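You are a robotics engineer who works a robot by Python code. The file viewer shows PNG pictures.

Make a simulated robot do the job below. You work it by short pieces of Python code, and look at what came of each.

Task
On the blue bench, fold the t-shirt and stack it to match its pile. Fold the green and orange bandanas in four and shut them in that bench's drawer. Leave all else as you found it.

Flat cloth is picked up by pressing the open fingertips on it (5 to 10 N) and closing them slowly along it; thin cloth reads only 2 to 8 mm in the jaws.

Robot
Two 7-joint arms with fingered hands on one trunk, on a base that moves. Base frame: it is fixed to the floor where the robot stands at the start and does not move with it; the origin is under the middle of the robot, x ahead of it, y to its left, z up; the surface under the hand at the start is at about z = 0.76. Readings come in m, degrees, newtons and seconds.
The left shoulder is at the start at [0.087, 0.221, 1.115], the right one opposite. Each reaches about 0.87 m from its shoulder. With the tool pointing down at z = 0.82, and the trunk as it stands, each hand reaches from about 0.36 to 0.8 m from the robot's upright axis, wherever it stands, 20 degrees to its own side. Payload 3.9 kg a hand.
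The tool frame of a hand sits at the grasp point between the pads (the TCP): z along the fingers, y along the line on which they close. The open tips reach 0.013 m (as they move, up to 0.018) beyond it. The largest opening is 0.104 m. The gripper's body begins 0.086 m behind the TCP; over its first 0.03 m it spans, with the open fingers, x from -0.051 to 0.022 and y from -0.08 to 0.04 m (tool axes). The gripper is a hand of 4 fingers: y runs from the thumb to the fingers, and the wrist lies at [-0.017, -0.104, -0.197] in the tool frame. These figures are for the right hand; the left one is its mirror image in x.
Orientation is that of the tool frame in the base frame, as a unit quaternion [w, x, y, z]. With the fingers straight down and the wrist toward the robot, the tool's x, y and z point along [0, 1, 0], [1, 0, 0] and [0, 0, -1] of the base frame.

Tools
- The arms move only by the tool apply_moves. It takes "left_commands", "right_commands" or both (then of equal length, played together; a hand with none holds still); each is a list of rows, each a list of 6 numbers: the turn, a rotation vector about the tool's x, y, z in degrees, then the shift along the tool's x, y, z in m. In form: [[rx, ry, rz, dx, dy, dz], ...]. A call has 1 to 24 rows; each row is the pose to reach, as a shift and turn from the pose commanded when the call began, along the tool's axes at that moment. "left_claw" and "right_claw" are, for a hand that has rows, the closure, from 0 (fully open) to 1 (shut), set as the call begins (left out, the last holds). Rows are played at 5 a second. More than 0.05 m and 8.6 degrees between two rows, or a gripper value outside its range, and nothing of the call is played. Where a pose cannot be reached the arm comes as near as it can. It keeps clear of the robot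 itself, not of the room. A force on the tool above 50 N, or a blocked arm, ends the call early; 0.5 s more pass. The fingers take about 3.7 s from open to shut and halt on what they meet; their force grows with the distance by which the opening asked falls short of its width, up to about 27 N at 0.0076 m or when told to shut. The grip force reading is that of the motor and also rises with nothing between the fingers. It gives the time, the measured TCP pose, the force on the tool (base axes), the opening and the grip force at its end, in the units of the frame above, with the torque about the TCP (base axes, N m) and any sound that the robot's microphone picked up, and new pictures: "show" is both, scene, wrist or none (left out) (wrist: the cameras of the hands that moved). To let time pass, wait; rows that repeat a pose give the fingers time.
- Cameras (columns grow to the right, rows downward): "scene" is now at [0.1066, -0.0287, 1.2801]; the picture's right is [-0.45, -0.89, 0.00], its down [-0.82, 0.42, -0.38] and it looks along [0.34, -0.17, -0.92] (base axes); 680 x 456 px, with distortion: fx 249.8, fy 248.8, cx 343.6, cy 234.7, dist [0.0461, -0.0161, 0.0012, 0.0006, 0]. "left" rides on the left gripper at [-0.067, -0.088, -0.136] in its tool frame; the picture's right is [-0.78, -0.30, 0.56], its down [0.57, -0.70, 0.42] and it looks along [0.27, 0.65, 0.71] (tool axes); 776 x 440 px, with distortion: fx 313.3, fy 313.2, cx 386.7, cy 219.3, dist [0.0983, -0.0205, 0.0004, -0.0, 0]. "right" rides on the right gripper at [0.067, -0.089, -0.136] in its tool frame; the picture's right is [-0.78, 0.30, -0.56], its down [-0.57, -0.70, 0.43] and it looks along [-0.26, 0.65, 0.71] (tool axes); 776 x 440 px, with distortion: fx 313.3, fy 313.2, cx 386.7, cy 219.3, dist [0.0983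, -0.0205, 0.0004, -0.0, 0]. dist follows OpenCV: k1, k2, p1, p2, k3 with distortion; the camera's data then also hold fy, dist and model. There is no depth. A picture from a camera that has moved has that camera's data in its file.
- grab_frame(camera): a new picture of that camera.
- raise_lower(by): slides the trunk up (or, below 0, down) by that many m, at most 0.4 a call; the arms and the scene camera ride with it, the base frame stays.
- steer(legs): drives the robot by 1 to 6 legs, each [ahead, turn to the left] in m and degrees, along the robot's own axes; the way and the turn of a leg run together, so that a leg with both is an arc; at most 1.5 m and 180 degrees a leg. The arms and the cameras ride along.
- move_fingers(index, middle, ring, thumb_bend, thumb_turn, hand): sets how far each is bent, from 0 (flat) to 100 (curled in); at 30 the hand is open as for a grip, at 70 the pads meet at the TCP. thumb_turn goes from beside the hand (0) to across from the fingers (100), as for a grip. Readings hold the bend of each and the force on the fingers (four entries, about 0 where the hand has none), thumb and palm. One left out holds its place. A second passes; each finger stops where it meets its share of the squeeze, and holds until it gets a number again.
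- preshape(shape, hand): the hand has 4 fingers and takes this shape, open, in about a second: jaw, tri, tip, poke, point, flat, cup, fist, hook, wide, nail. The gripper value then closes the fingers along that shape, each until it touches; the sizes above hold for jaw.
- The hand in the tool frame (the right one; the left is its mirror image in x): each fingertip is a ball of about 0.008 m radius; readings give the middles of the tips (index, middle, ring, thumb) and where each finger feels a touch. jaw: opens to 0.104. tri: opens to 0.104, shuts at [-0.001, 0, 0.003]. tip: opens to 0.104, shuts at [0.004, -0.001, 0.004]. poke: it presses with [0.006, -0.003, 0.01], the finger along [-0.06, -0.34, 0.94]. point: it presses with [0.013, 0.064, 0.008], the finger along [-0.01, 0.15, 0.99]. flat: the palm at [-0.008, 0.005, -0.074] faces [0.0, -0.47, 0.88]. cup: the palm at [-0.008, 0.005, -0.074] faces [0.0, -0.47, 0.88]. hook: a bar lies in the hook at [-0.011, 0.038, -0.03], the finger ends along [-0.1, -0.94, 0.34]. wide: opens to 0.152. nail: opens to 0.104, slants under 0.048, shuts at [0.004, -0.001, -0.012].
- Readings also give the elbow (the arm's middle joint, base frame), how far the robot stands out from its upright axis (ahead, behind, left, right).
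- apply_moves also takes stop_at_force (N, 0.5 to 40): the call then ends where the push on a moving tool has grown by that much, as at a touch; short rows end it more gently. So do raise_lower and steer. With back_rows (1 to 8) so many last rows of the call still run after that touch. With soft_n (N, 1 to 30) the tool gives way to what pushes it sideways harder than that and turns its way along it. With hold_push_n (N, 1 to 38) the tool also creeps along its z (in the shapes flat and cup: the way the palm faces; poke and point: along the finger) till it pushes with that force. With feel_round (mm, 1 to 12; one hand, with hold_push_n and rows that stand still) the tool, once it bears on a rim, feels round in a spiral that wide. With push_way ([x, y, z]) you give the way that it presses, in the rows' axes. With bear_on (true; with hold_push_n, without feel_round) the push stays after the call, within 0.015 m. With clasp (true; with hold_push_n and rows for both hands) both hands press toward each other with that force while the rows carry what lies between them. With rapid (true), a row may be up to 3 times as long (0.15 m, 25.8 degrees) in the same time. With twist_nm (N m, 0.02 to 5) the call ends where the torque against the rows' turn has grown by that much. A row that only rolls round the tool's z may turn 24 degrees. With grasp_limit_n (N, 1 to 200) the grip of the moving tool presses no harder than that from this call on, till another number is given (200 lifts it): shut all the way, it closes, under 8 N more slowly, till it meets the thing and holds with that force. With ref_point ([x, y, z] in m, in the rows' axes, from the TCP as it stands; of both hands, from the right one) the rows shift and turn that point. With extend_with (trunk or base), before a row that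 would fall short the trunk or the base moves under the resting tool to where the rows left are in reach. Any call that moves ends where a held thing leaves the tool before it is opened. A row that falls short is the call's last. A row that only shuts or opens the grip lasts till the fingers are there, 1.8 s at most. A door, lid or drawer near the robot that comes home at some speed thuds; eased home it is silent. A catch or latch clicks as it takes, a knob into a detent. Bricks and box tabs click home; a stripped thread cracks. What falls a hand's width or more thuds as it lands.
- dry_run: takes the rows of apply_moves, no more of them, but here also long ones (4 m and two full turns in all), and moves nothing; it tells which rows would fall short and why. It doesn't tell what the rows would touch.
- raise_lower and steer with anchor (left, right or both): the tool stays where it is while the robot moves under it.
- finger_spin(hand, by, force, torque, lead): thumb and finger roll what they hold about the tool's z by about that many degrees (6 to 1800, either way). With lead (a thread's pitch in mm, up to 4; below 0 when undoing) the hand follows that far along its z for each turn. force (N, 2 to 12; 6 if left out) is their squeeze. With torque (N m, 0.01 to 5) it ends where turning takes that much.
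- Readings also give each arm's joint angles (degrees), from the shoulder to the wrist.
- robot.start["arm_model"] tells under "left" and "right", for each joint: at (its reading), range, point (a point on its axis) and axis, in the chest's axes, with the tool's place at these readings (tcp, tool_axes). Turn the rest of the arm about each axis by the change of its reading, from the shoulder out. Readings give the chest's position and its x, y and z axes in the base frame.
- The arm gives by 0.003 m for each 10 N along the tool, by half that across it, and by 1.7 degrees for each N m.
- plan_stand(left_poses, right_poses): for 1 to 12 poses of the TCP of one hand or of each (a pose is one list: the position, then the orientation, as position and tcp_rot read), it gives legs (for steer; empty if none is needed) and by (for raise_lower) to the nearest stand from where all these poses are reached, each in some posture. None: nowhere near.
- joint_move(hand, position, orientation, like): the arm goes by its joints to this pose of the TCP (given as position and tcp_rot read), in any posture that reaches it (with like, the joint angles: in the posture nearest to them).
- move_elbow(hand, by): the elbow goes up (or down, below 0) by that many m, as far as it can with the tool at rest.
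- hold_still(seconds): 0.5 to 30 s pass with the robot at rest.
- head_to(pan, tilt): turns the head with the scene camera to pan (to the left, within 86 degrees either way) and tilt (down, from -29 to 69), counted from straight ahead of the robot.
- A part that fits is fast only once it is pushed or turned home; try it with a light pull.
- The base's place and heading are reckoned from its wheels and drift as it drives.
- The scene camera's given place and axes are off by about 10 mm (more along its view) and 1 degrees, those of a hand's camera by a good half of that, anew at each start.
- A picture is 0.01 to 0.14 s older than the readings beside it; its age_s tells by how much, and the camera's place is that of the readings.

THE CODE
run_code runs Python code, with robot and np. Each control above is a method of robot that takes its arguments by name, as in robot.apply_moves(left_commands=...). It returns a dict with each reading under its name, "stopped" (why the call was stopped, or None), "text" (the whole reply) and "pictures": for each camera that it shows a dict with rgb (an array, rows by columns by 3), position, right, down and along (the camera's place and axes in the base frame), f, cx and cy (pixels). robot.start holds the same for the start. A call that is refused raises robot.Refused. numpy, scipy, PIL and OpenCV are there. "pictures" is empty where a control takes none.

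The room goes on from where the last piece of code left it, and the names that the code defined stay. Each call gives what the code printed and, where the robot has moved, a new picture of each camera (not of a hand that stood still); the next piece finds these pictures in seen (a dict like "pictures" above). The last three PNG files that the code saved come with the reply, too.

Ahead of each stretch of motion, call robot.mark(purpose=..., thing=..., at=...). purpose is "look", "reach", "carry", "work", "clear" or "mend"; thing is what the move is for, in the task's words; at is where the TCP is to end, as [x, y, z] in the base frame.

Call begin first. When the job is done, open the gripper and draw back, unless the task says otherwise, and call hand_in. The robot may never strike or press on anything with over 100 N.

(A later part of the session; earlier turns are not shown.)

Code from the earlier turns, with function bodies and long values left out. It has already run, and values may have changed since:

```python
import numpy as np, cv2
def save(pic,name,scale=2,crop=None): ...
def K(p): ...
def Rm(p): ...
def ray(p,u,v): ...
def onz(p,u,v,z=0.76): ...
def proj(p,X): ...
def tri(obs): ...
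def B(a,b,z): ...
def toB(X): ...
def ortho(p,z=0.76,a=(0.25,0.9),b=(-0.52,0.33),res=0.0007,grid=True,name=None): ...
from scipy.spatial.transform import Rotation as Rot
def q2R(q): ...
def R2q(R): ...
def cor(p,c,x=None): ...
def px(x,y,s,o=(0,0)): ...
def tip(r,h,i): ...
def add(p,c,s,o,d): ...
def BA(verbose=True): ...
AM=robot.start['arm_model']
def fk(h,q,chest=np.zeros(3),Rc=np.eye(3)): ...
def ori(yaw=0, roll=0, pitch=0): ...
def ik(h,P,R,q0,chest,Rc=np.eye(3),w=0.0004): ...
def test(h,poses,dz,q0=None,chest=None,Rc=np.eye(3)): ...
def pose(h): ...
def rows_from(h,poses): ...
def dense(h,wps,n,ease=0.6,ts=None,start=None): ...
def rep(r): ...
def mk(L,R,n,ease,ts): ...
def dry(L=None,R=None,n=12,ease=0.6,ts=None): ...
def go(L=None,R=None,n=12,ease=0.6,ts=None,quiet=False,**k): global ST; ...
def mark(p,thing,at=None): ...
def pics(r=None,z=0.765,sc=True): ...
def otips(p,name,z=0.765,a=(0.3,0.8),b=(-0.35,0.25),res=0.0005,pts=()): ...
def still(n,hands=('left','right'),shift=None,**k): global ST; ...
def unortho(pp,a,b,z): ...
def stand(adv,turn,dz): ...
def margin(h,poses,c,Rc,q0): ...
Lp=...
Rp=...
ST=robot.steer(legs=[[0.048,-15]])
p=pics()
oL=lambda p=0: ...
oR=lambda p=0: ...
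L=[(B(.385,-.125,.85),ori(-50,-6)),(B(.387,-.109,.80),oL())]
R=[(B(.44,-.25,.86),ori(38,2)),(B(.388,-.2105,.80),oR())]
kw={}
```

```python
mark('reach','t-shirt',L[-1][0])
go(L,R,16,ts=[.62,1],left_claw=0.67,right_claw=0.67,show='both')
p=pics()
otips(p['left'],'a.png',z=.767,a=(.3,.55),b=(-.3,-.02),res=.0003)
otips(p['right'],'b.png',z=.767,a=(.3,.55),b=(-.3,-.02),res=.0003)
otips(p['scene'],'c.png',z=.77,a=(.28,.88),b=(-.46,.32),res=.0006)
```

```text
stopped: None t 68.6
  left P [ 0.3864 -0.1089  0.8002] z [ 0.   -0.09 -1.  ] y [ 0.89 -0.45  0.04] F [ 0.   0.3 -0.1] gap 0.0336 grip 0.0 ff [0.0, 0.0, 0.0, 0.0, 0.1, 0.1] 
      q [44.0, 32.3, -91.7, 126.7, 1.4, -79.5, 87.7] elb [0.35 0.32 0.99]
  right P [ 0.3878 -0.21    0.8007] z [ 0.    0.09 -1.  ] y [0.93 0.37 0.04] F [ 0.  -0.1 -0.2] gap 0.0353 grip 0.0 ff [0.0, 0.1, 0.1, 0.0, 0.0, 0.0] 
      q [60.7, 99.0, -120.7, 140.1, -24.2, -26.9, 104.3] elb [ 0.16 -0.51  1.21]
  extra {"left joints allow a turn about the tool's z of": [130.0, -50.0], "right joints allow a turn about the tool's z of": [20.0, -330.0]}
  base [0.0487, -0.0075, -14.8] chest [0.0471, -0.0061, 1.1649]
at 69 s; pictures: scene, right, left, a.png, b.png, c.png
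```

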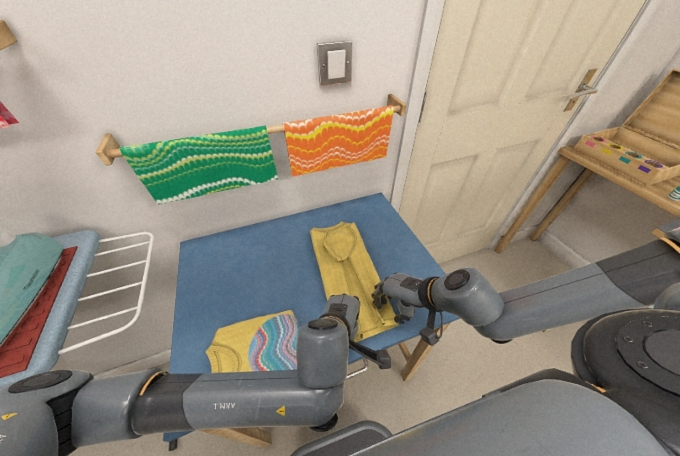

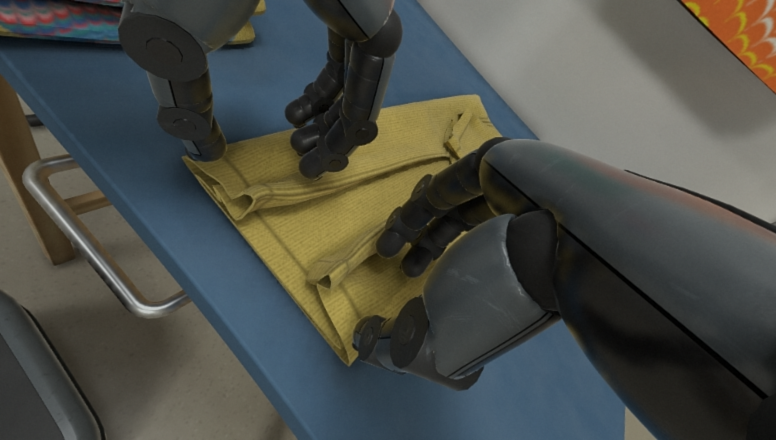

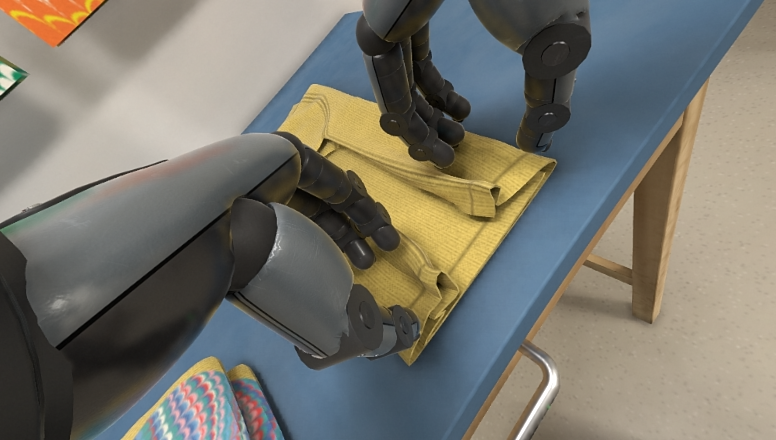

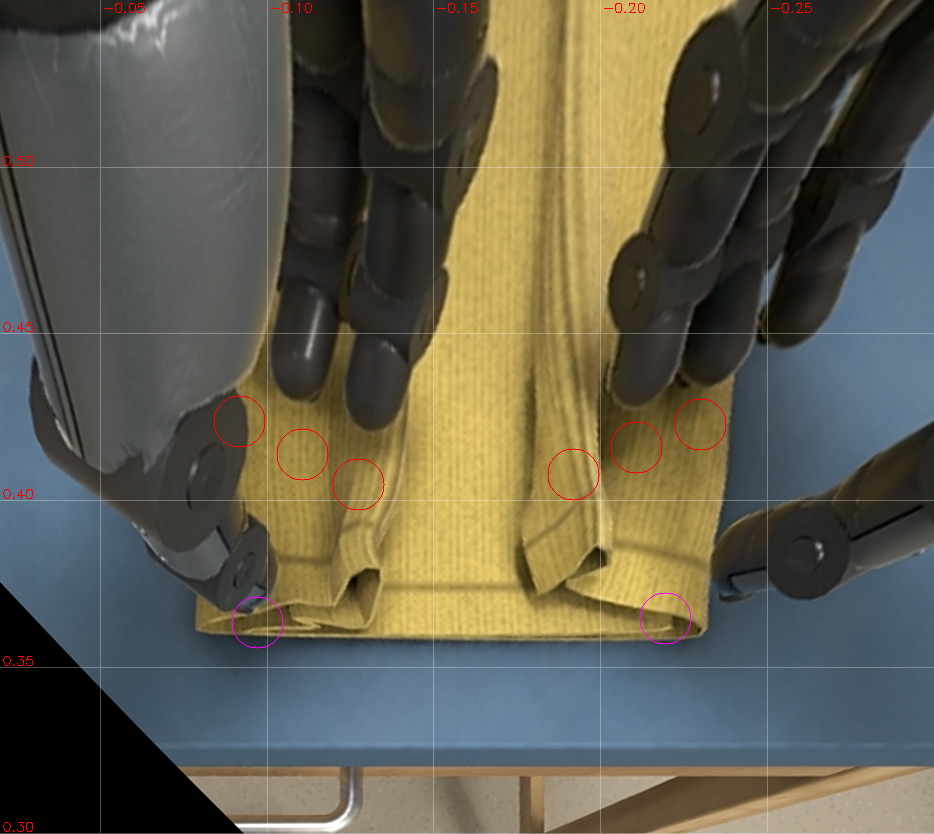

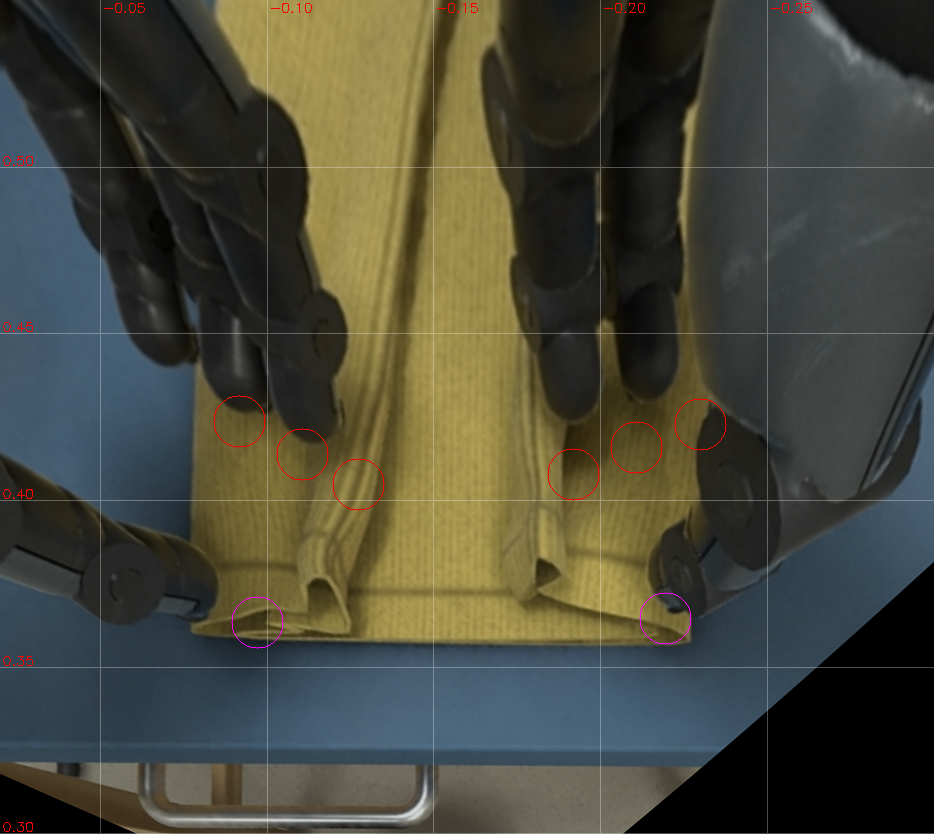

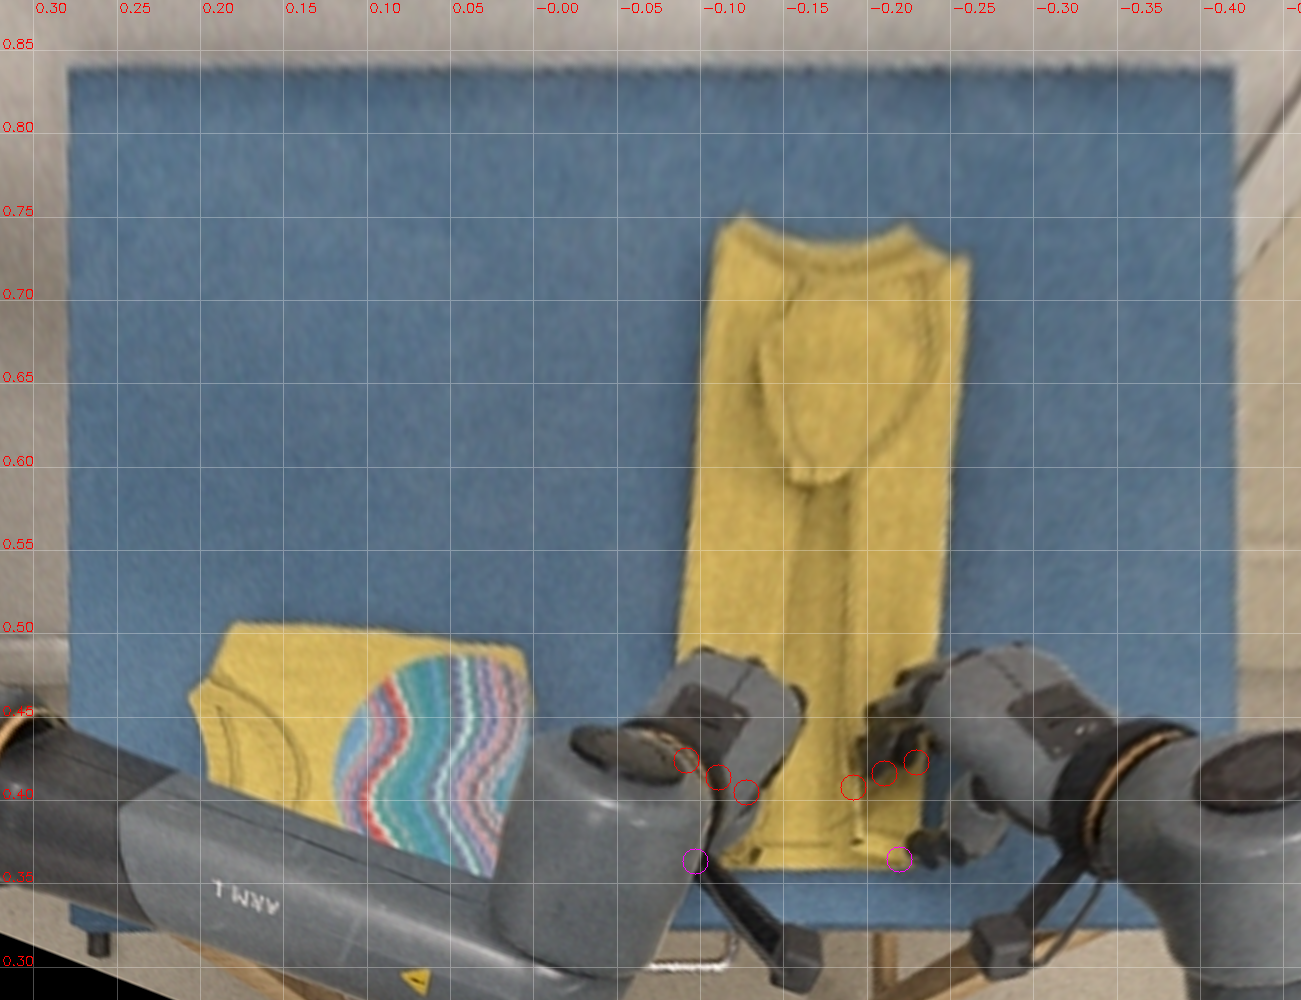

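```python
mark('reach','t-shirt',B(.382,-.109,.777))
go([(B(.382,-.109,.781),oL())],[(B(.382,-.208,.781),oR())],4,quiet=True)
still(6,hold_push_n=7)
mark('work','t-shirt',B(.392,-.113,.777))
still(9,shift=dict(left=B(.010,-.003,0),right=B(.010,.003,0)),_m=7,hold_push_n=7,left_claw=1.0,right_claw=1.0,show='both')
p=pics()
save(p['left'],'a.png',3.5,(250,40,620,400));save(p['right'],'b.png',3.5,(150,40,520,400))
```

```text
stopped: None t 71.7
  left P [ 0.3827 -0.1092  0.7768] z [ 0.   -0.09 -1.  ] y [ 0.89 -0.45  0.04] F [0.8 1.2 6.6] gap 0.0339 grip 0.1 ff [0.1, 0.0, 0.1, 0.0, 0.0, 0.0] 
      q [43.0, 31.7, -94.0, 123.5, -1.2, -77.0, 89.3] elb [0.34 0.31 0.98]
  right P [ 0.3824 -0.2072  0.7771] z [ 0.01  0.08 -1.  ] y [0.93 0.37 0.04] F [-0.2 -1.5  7.3] gap 0.0339 grip 0.1 ff [0.1, 0.1, 0.0, 0.0, 0.0, 0.1] 
      q [56.4, 94.7, -119.2, 136.5, -29.4, -29.0, 108.8] elb [ 0.17 -0.51  1.2 ]
  extra {'left_mean force': [1.07, 0.66, 4.96], 'right_mean force': [-0.11, -0.98, 4.83], "left joints allow a turn about the tool's z of": [140.0, -50.0], "right joints allow a turn about the tool's z of": [40.0, -320.0]}
  base [0.0487, -0.0075, -14.8] chest [0.0463, -0.0057, 1.1654]
stopped: None t 74.1
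  left P [ 0.3917 -0.1126  0.7767] z [-0.   -0.09 -1.  ] y [ 0.89 -0.46  0.04] F [-0.9 -0.8  5.6] gap 0.0 grip 26.4 ff [0.0, 0.1, 0.0, 0.1, 0.0, 0.0] 
      q [43.5, 31.5, -92.9, 122.4, 0.4, -75.9, 88.5] elb [0.34 0.31 0.98]
  right P [ 0.3925 -0.2031  0.7774] z [ 0.    0.09 -1.  ] y [0.93 0.38 0.04] F [1.2 0.8 7.7] gap 0.0 grip 26.6 ff [0.0, 0.0, 0.0, 0.0, 0.1, 0.1] 
      q [57.7, 93.2, -118.7, 135.7, -26.5, -28.7, 107.6] elb [ 0.18 -0.5   1.2 ]
  extra {'left_mean force': [-0.98, -0.62, 5.79], 'right_mean force': [1.58, 0.88, 7.82], "left joints allow a turn about the tool's z of": [140.0, -50.0], "right joints allow a turn about the tool's z of": [70.0, -360.0]}
  base [0.0487, -0.0075, -14.8] chest [0.0464, -0.0057, 1.1654]
at 74 s; pictures: scene, right, left, a.png, b.png
```

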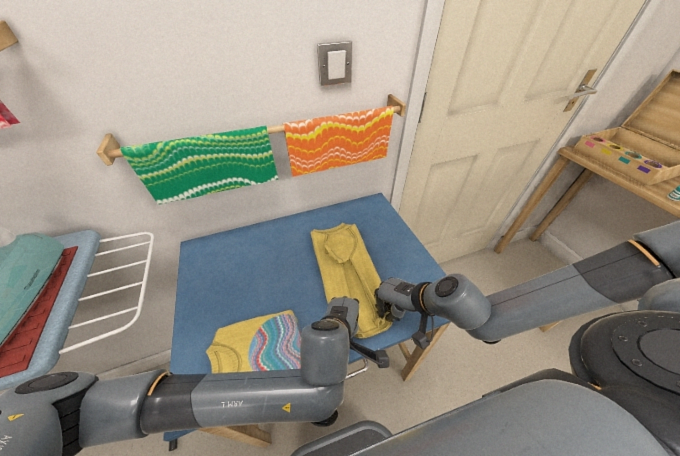

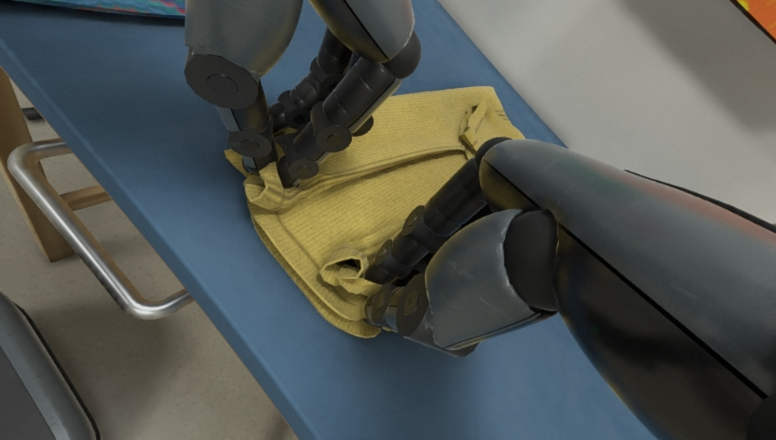

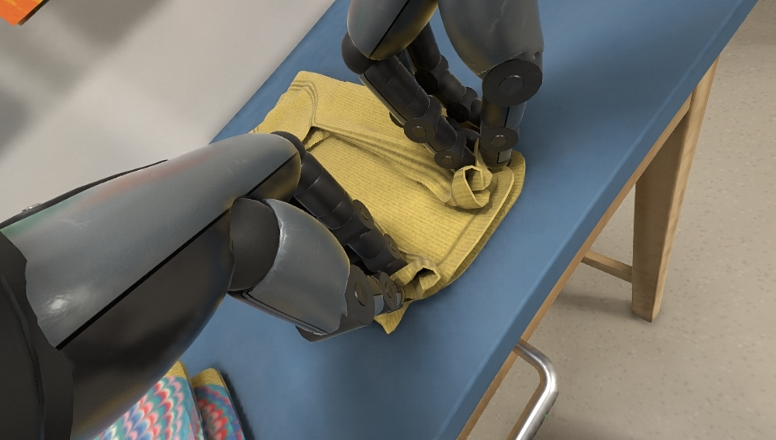

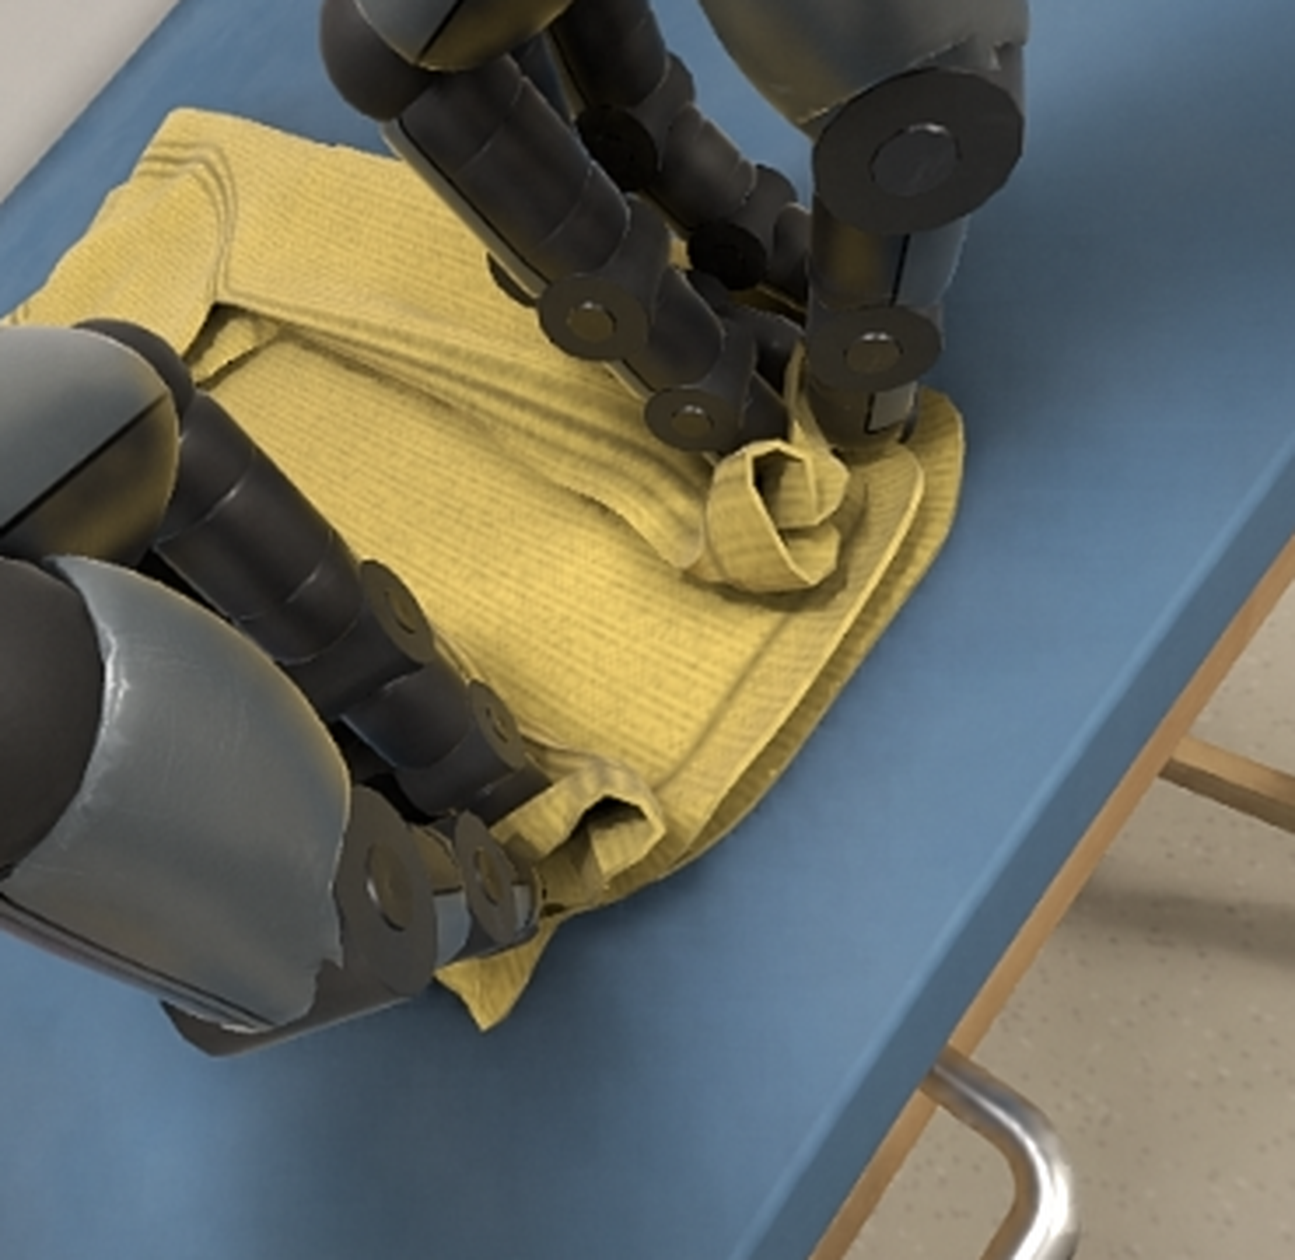

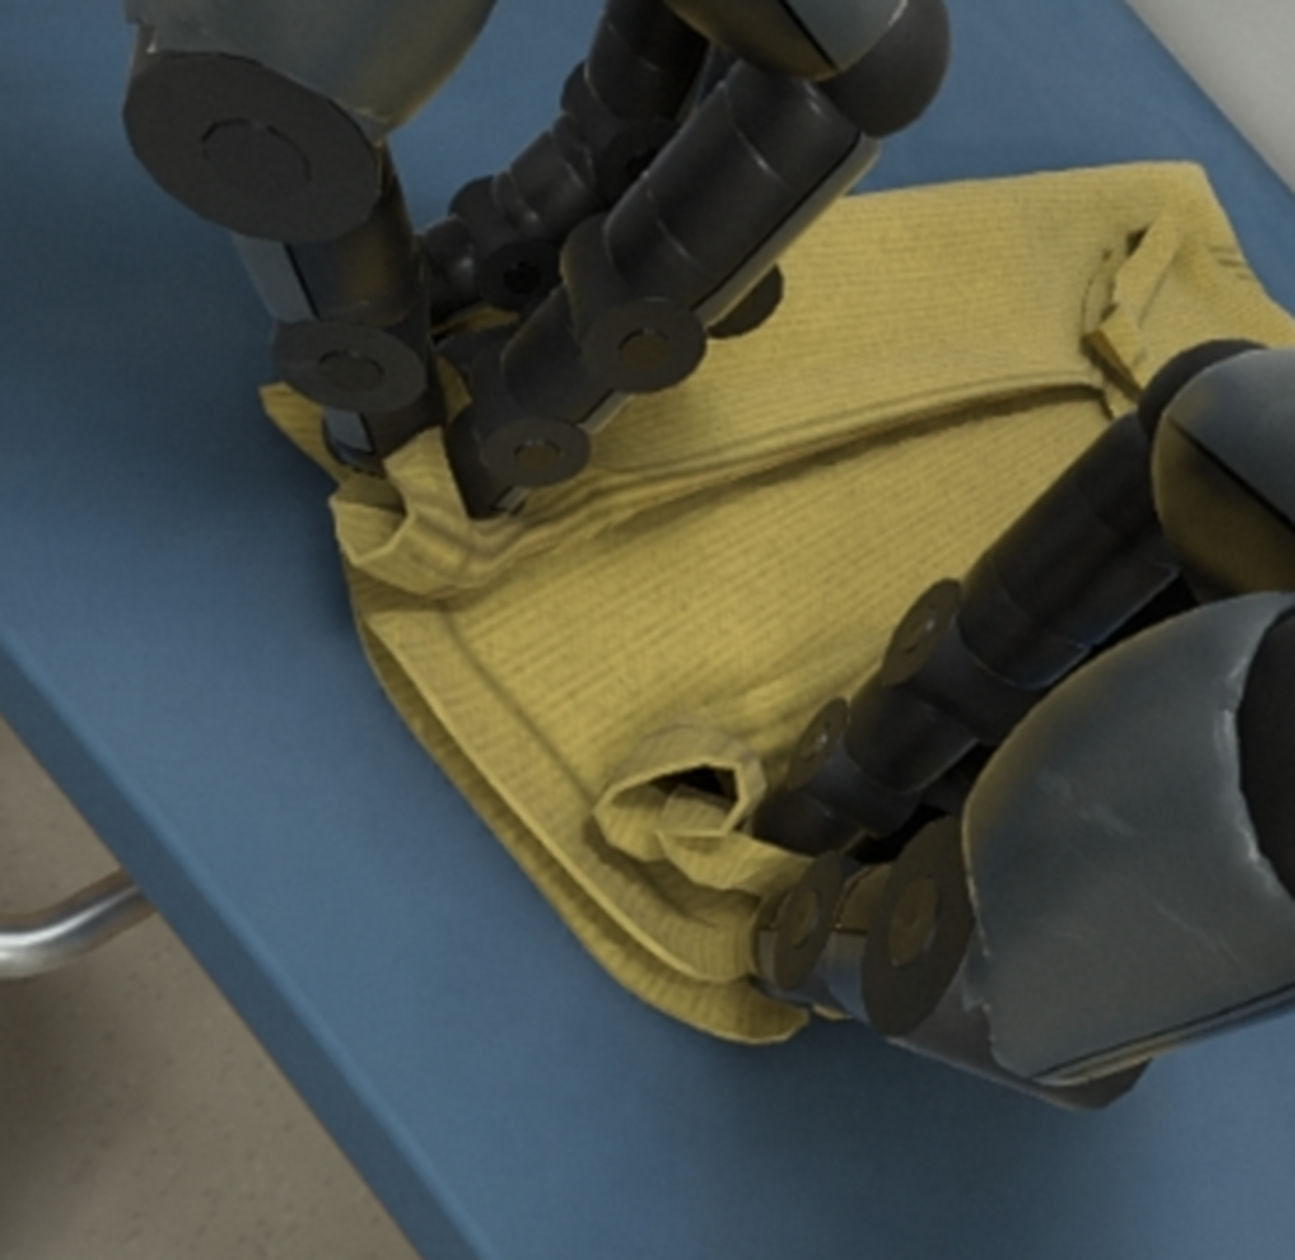

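```python
L=[(B(.42,-.112,.815),oL(2)),(B(.49,-.115,.865),oL(5))]
R=[(B(.42,-.208,.815),oR(2)),(B(.488,-.216,.865),oR(5))]
mark('work','t-shirt',L[-1][0])
go(L,R,9,ts=[.4,1],ease=.5,show='both')
p=pics()
save(p['left'],'a.png',3.5,(250,40,620,420));save(p['right'],'b.png',3.5,(150,40,520,420))
```

```text
stopped: None t 76.5
  left P [ 0.4912 -0.1139  0.8621] z [-0.09 -0.09 -0.99] y [ 0.89 -0.45 -0.04] F [ 0.2 -0.2 -0.2] gap 0.0 grip 27.2 ff [0.0, 0.1, 0.0, 0.0, 0.0, 0.0] 
      q [53.6, 34.5, -75.4, 120.6, 27.6, -74.8, 76.3] elb [0.38 0.31 1.03]
  right P [ 0.4878 -0.2168  0.8614] z [-0.1   0.09 -0.99] y [ 0.93  0.37 -0.06] F [ 0.2  0.5 -0.1] gap 0.0 grip 27.0 ff [0.1, 0.0, 0.0, 0.1, 0.1, 0.0] 
      q [88.7, 94.4, -123.9, 137.5, 33.7, -25.4, 69.9] elb [ 0.2  -0.49  1.25]
  extra {"left joints allow a turn about the tool's z of": [230.0, -70.0], "right joints allow a turn about the tool's z of": [70.0, -10.0]}
  base [0.0487, -0.0075, -14.8] chest [0.0472, -0.0062, 1.1656]
at 77 s; pictures: scene, right, left, a.png, b.png
```

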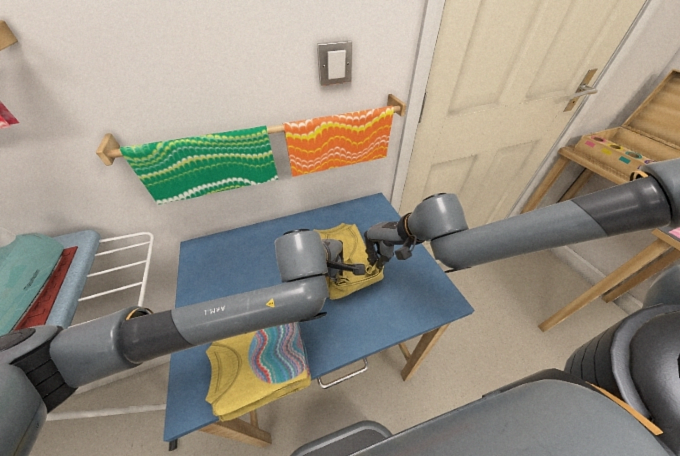

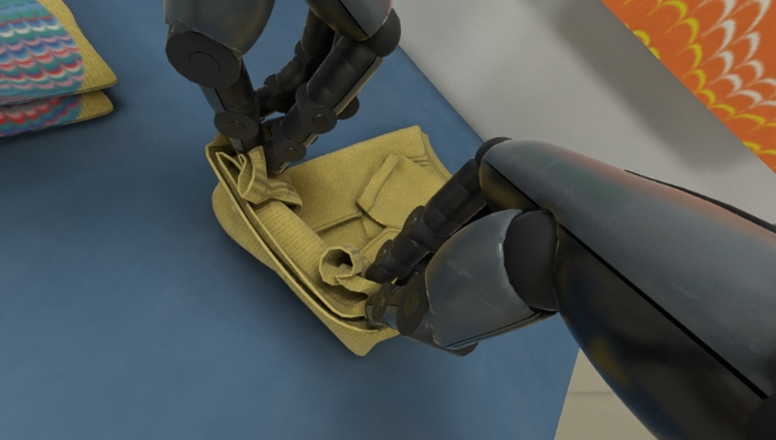

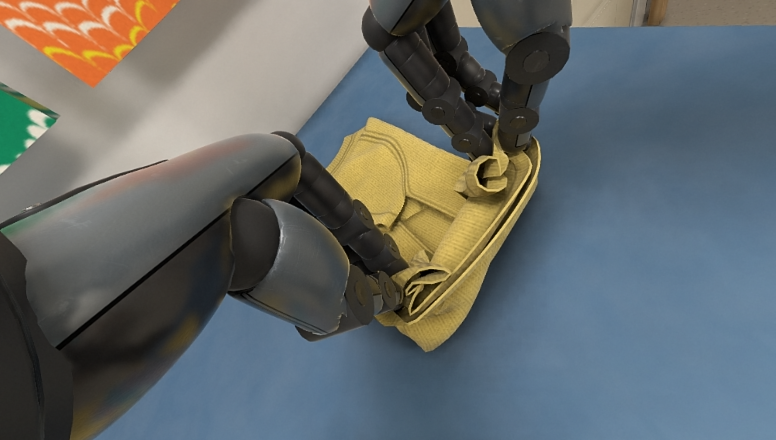

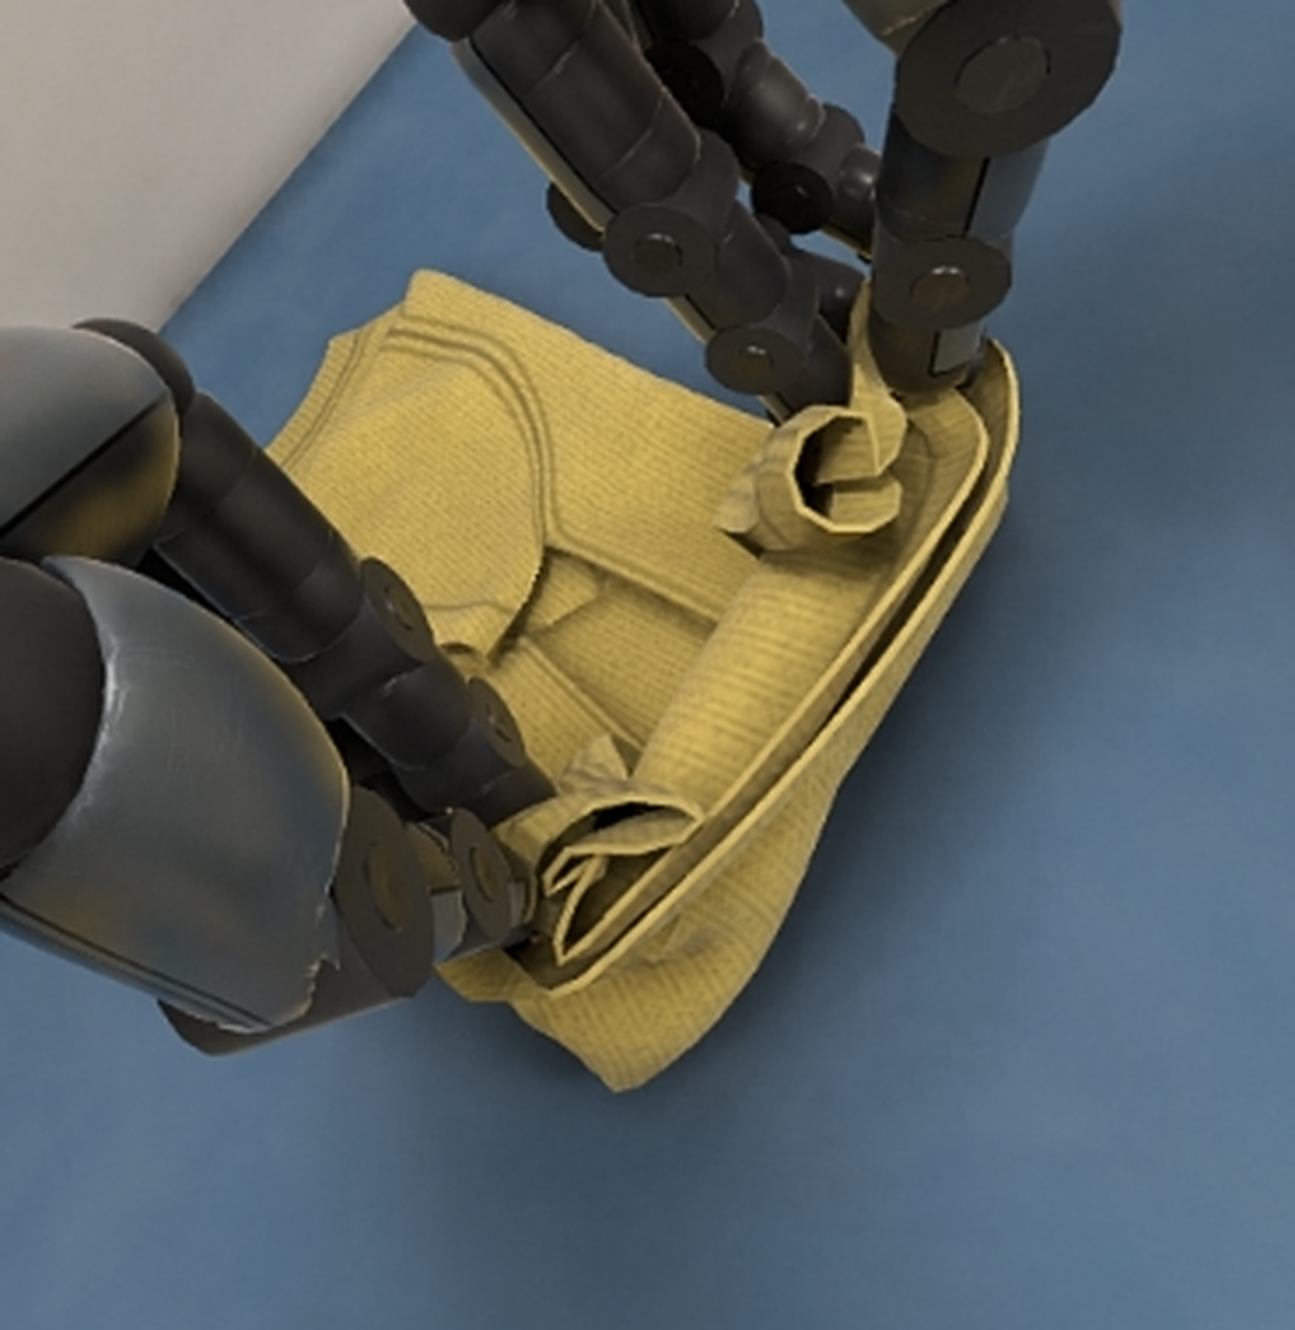

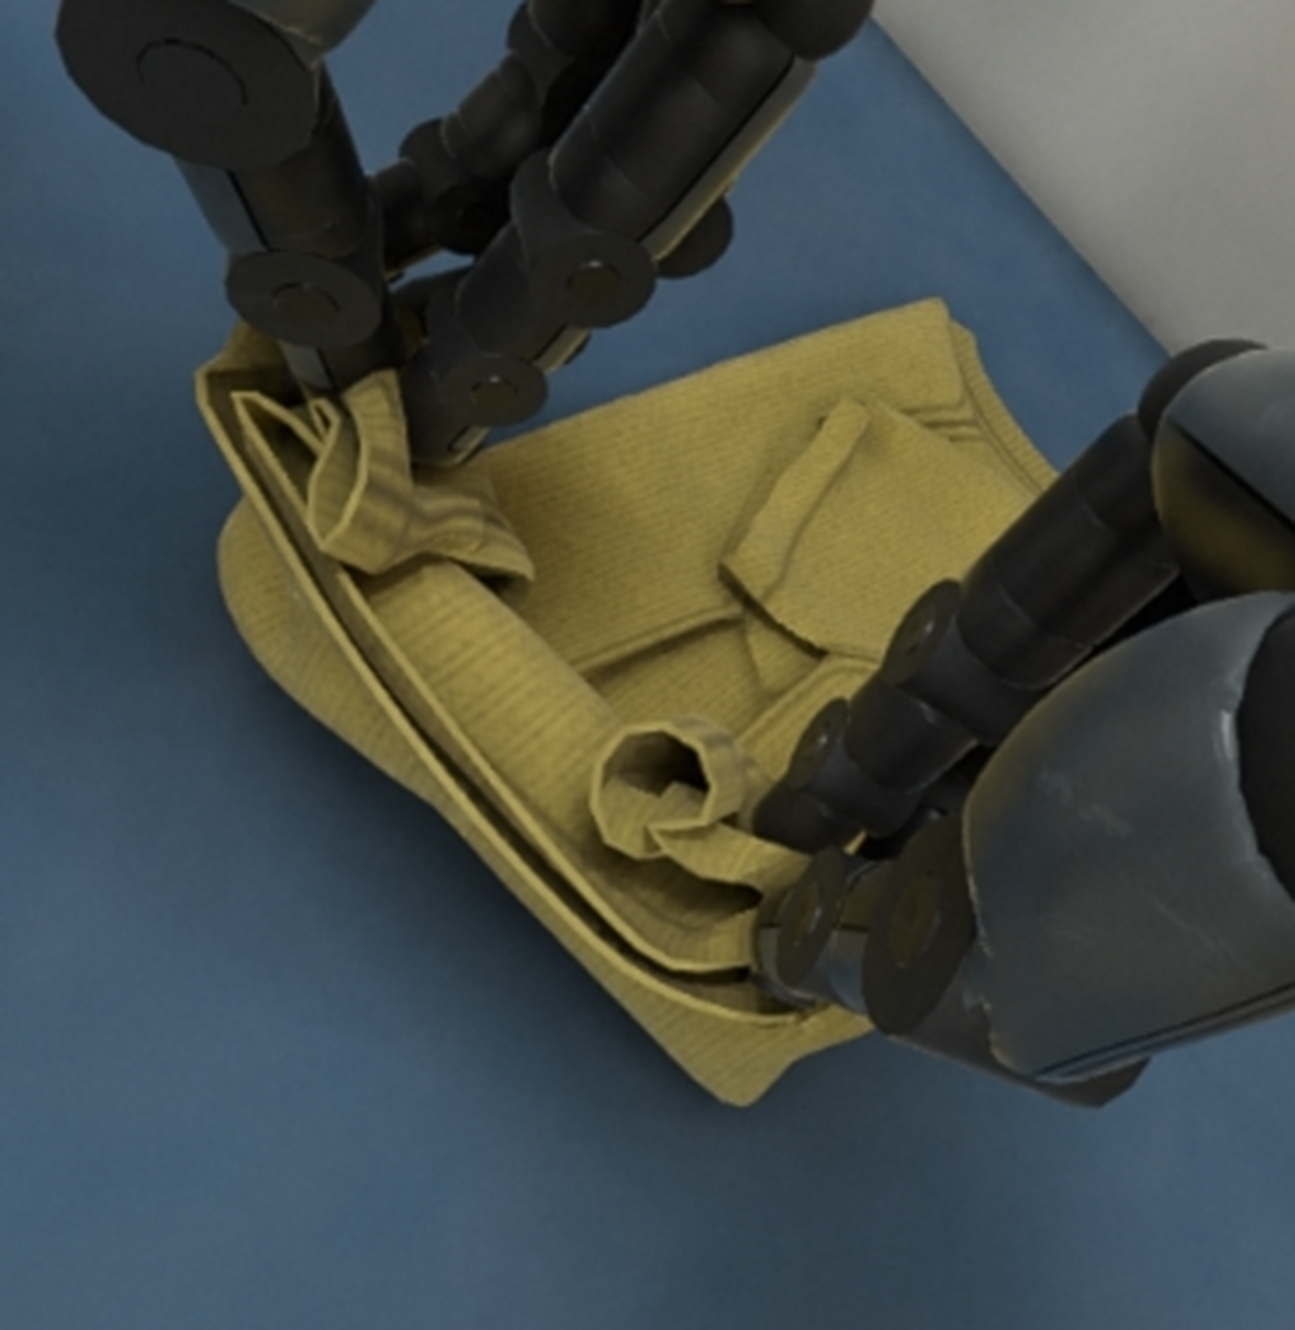

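```python
L=[(B(.555,-.119,.888),oL(8)),(B(.63,-.126,.862),oL(11)),(B(.688,-.132,.818),oL(14))]
R=[(B(.550,-.224,.888),oR(8)),(B(.621,-.231,.862),oR(11)),(B(.677,-.237,.818),oR(14))]
dry(L,R,13,ts=[.33,.68,1],ease=.5)
mark('work','t-shirt',L[-1][0])
go(L,R,13,ts=[.33,.68,1],ease=.5,show='both')
p=pics()
otips(p['scene'],'a.png',z=.772,a=(.45,.85),b=(-.38,.02),res=.0004)
otips(p['left'],'b.png',z=.775,a=(.45,.85),b=(-.38,.02),res=.0004)
```

```text
every row is in reach
left fingertips at the last pose, as now bent (base frame): [[0.643, -0.277, 0.814], [0.657, -0.266, 0.812], [0.664, -0.248, 0.812], [0.642, -0.263, 0.816]]
right fingertips at the last pose, as now bent (base frame): [[0.617, -0.362, 0.814], [0.622, -0.38, 0.811], [0.619, -0.399, 0.813], [0.603, -0.373, 0.817]]
stopped: None t 79.7
  left P [ 0.6873 -0.1327  0.8177] z [-0.24 -0.09 -0.97] y [ 0.88 -0.45 -0.18] F [-0.  -0.8 -0.9] gap 0.0 grip 27.1 ff [0.1, 0.0, 0.0, 0.0, 0.0, 0.0] 
      q [66.3, 16.4, -69.0, 65.2, 58.3, -55.9, 43.3] elb [0.42 0.21 1.07]
  right P [ 0.6777 -0.2368  0.8184] z [-0.23  0.08 -0.97] y [ 0.91  0.38 -0.19] F [-0.1  0.6 -0.2] gap 0.0 grip 26.5 ff [0.0, 0.1, 0.0, 0.0, 0.0, 0.0] 
      q [88.0, 58.5, -111.7, 86.5, 108.3, -27.9, 13.9] elb [ 0.35 -0.4   1.22]
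  extra {"left joints allow a turn about the tool's z of": [40.0, -50.0], "right joints allow a turn about the tool's z of": [0.0, -60.0]}
  base [0.0487, -0.0075, -14.8] chest [0.0471, -0.0062, 1.1659]
at 80 s; pictures: scene, right, left, a.png, b.png
```

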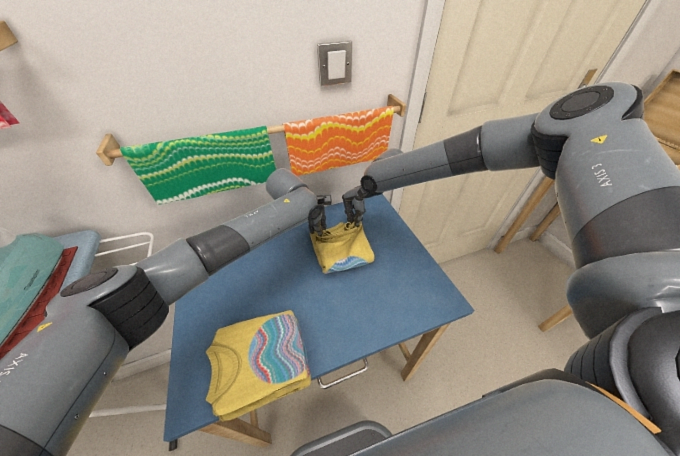

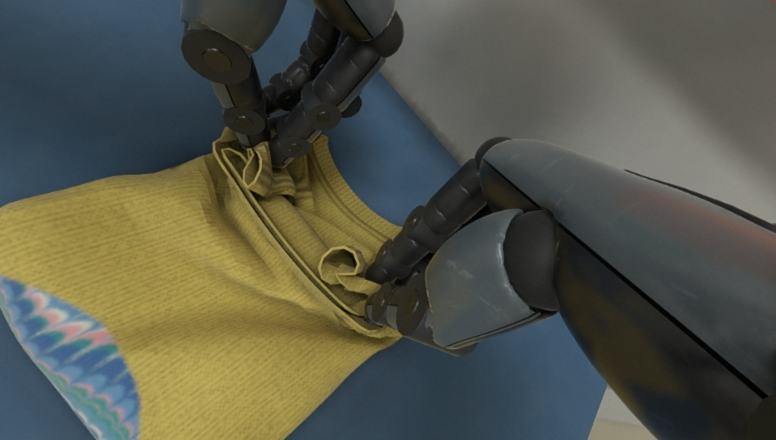

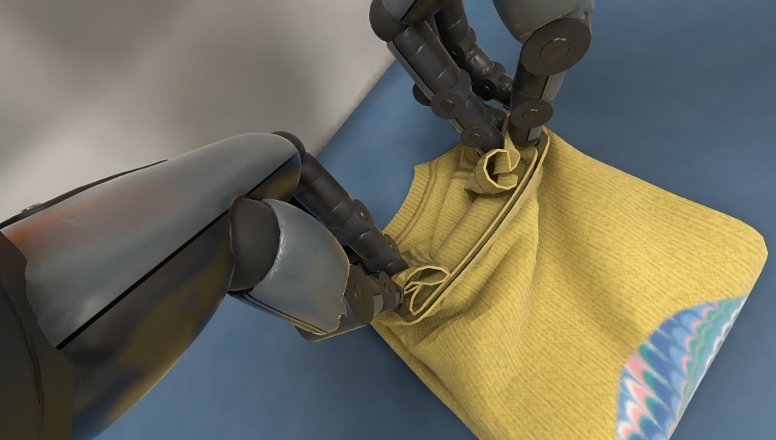

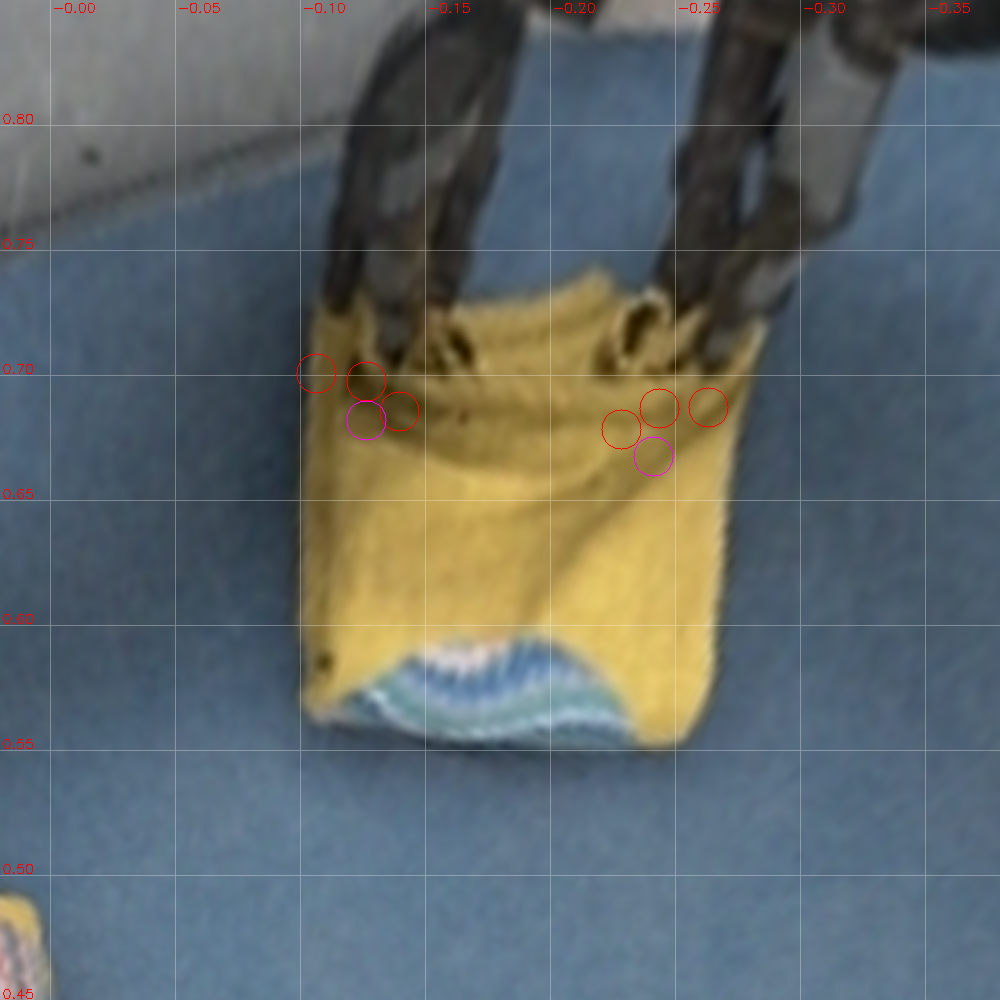

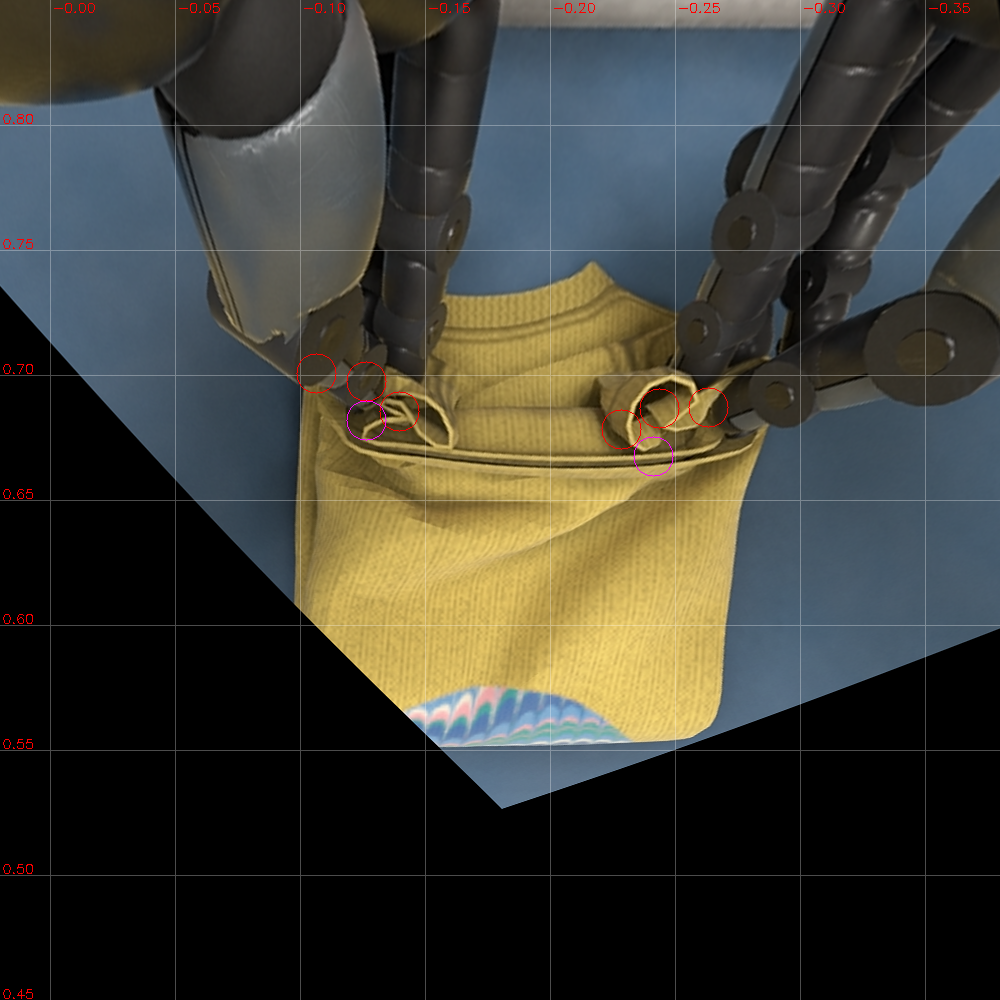

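```python
L=[(B(.710,-.127,.798),oL(18))];R=[(B(.698,-.235,.798),oR(18))]
dry(L,R,5)
mark('work','t-shirt',L[-1][0])
go(L,R,5,ease=.5,quiet=True)
L=[(B(.714,-.127,.804),oL(17)),(B(.716,-.124,.822),oL(12)),(B(.70,-.115,.85),oL(6))]
R=[(B(.702,-.235,.804),oR(17)),(B(.704,-.238,.822),oR(12)),(B(.69,-.25,.85),oR(6))]
mark('clear','t-shirt',L[-1][0])
go(L,R,10,ts=[.42,.7,1],ease=.2,left_claw=0.72,right_claw=0.72,show='both')
p=pics()
otips(p['scene'],'a.png',z=.775,a=(.45,.85),b=(-.38,.02),res=.0004)
save(p['left'],'b.png',2.2);save(p['right'],'c.png',2.2)
```

```text
every row is in reach
left fingertips at the last pose, as now bent (base frame): [[0.666, -0.276, 0.795], [0.68, -0.265, 0.792], [0.687, -0.247, 0.791], [0.665, -0.262, 0.797]]
right fingertips at the last pose, as now bent (base frame): [[0.637, -0.365, 0.793], [0.642, -0.382, 0.79], [0.638, -0.401, 0.791], [0.623, -0.375, 0.797]]
stopped: None t 83.9
  left P [ 0.7009 -0.1146  0.8497] z [-0.1  -0.08 -0.99] y [ 0.89 -0.45 -0.06] F [ 0.2 -0.2 -0.4] gap 0.0297 grip 0.1 ff [0.0, 0.1, 0.0, 0.1, 0.1, 0.0] 
      q [66.2, 23.5, -70.2, 75.5, 50.7, -54.6, 48.8] elb [0.42 0.24 1.07]
  right P [ 0.691  -0.2506  0.8503] z [-0.11  0.08 -0.99] y [ 0.93  0.37 -0.07] F [0.6 0.1 0.1] gap 0.0302 grip 0.1 ff [0.0, 0.0, 0.1, 0.1, 0.1, 0.0] 
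      q [92.9, 63.3, -116.4, 92.3, 100.9, -20.7, 19.7] elb [ 0.34 -0.41  1.24]
  extra {"left joints allow a turn about the tool's z of": [60.0, -70.0], "right joints allow a turn about the tool's z of": [0.0, 0.0]}
  base [0.0487, -0.0075, -14.8] chest [0.0476, -0.006, 1.1647]
at 84 s; pictures: scene, right, left, a.png, b.png, c.png
```

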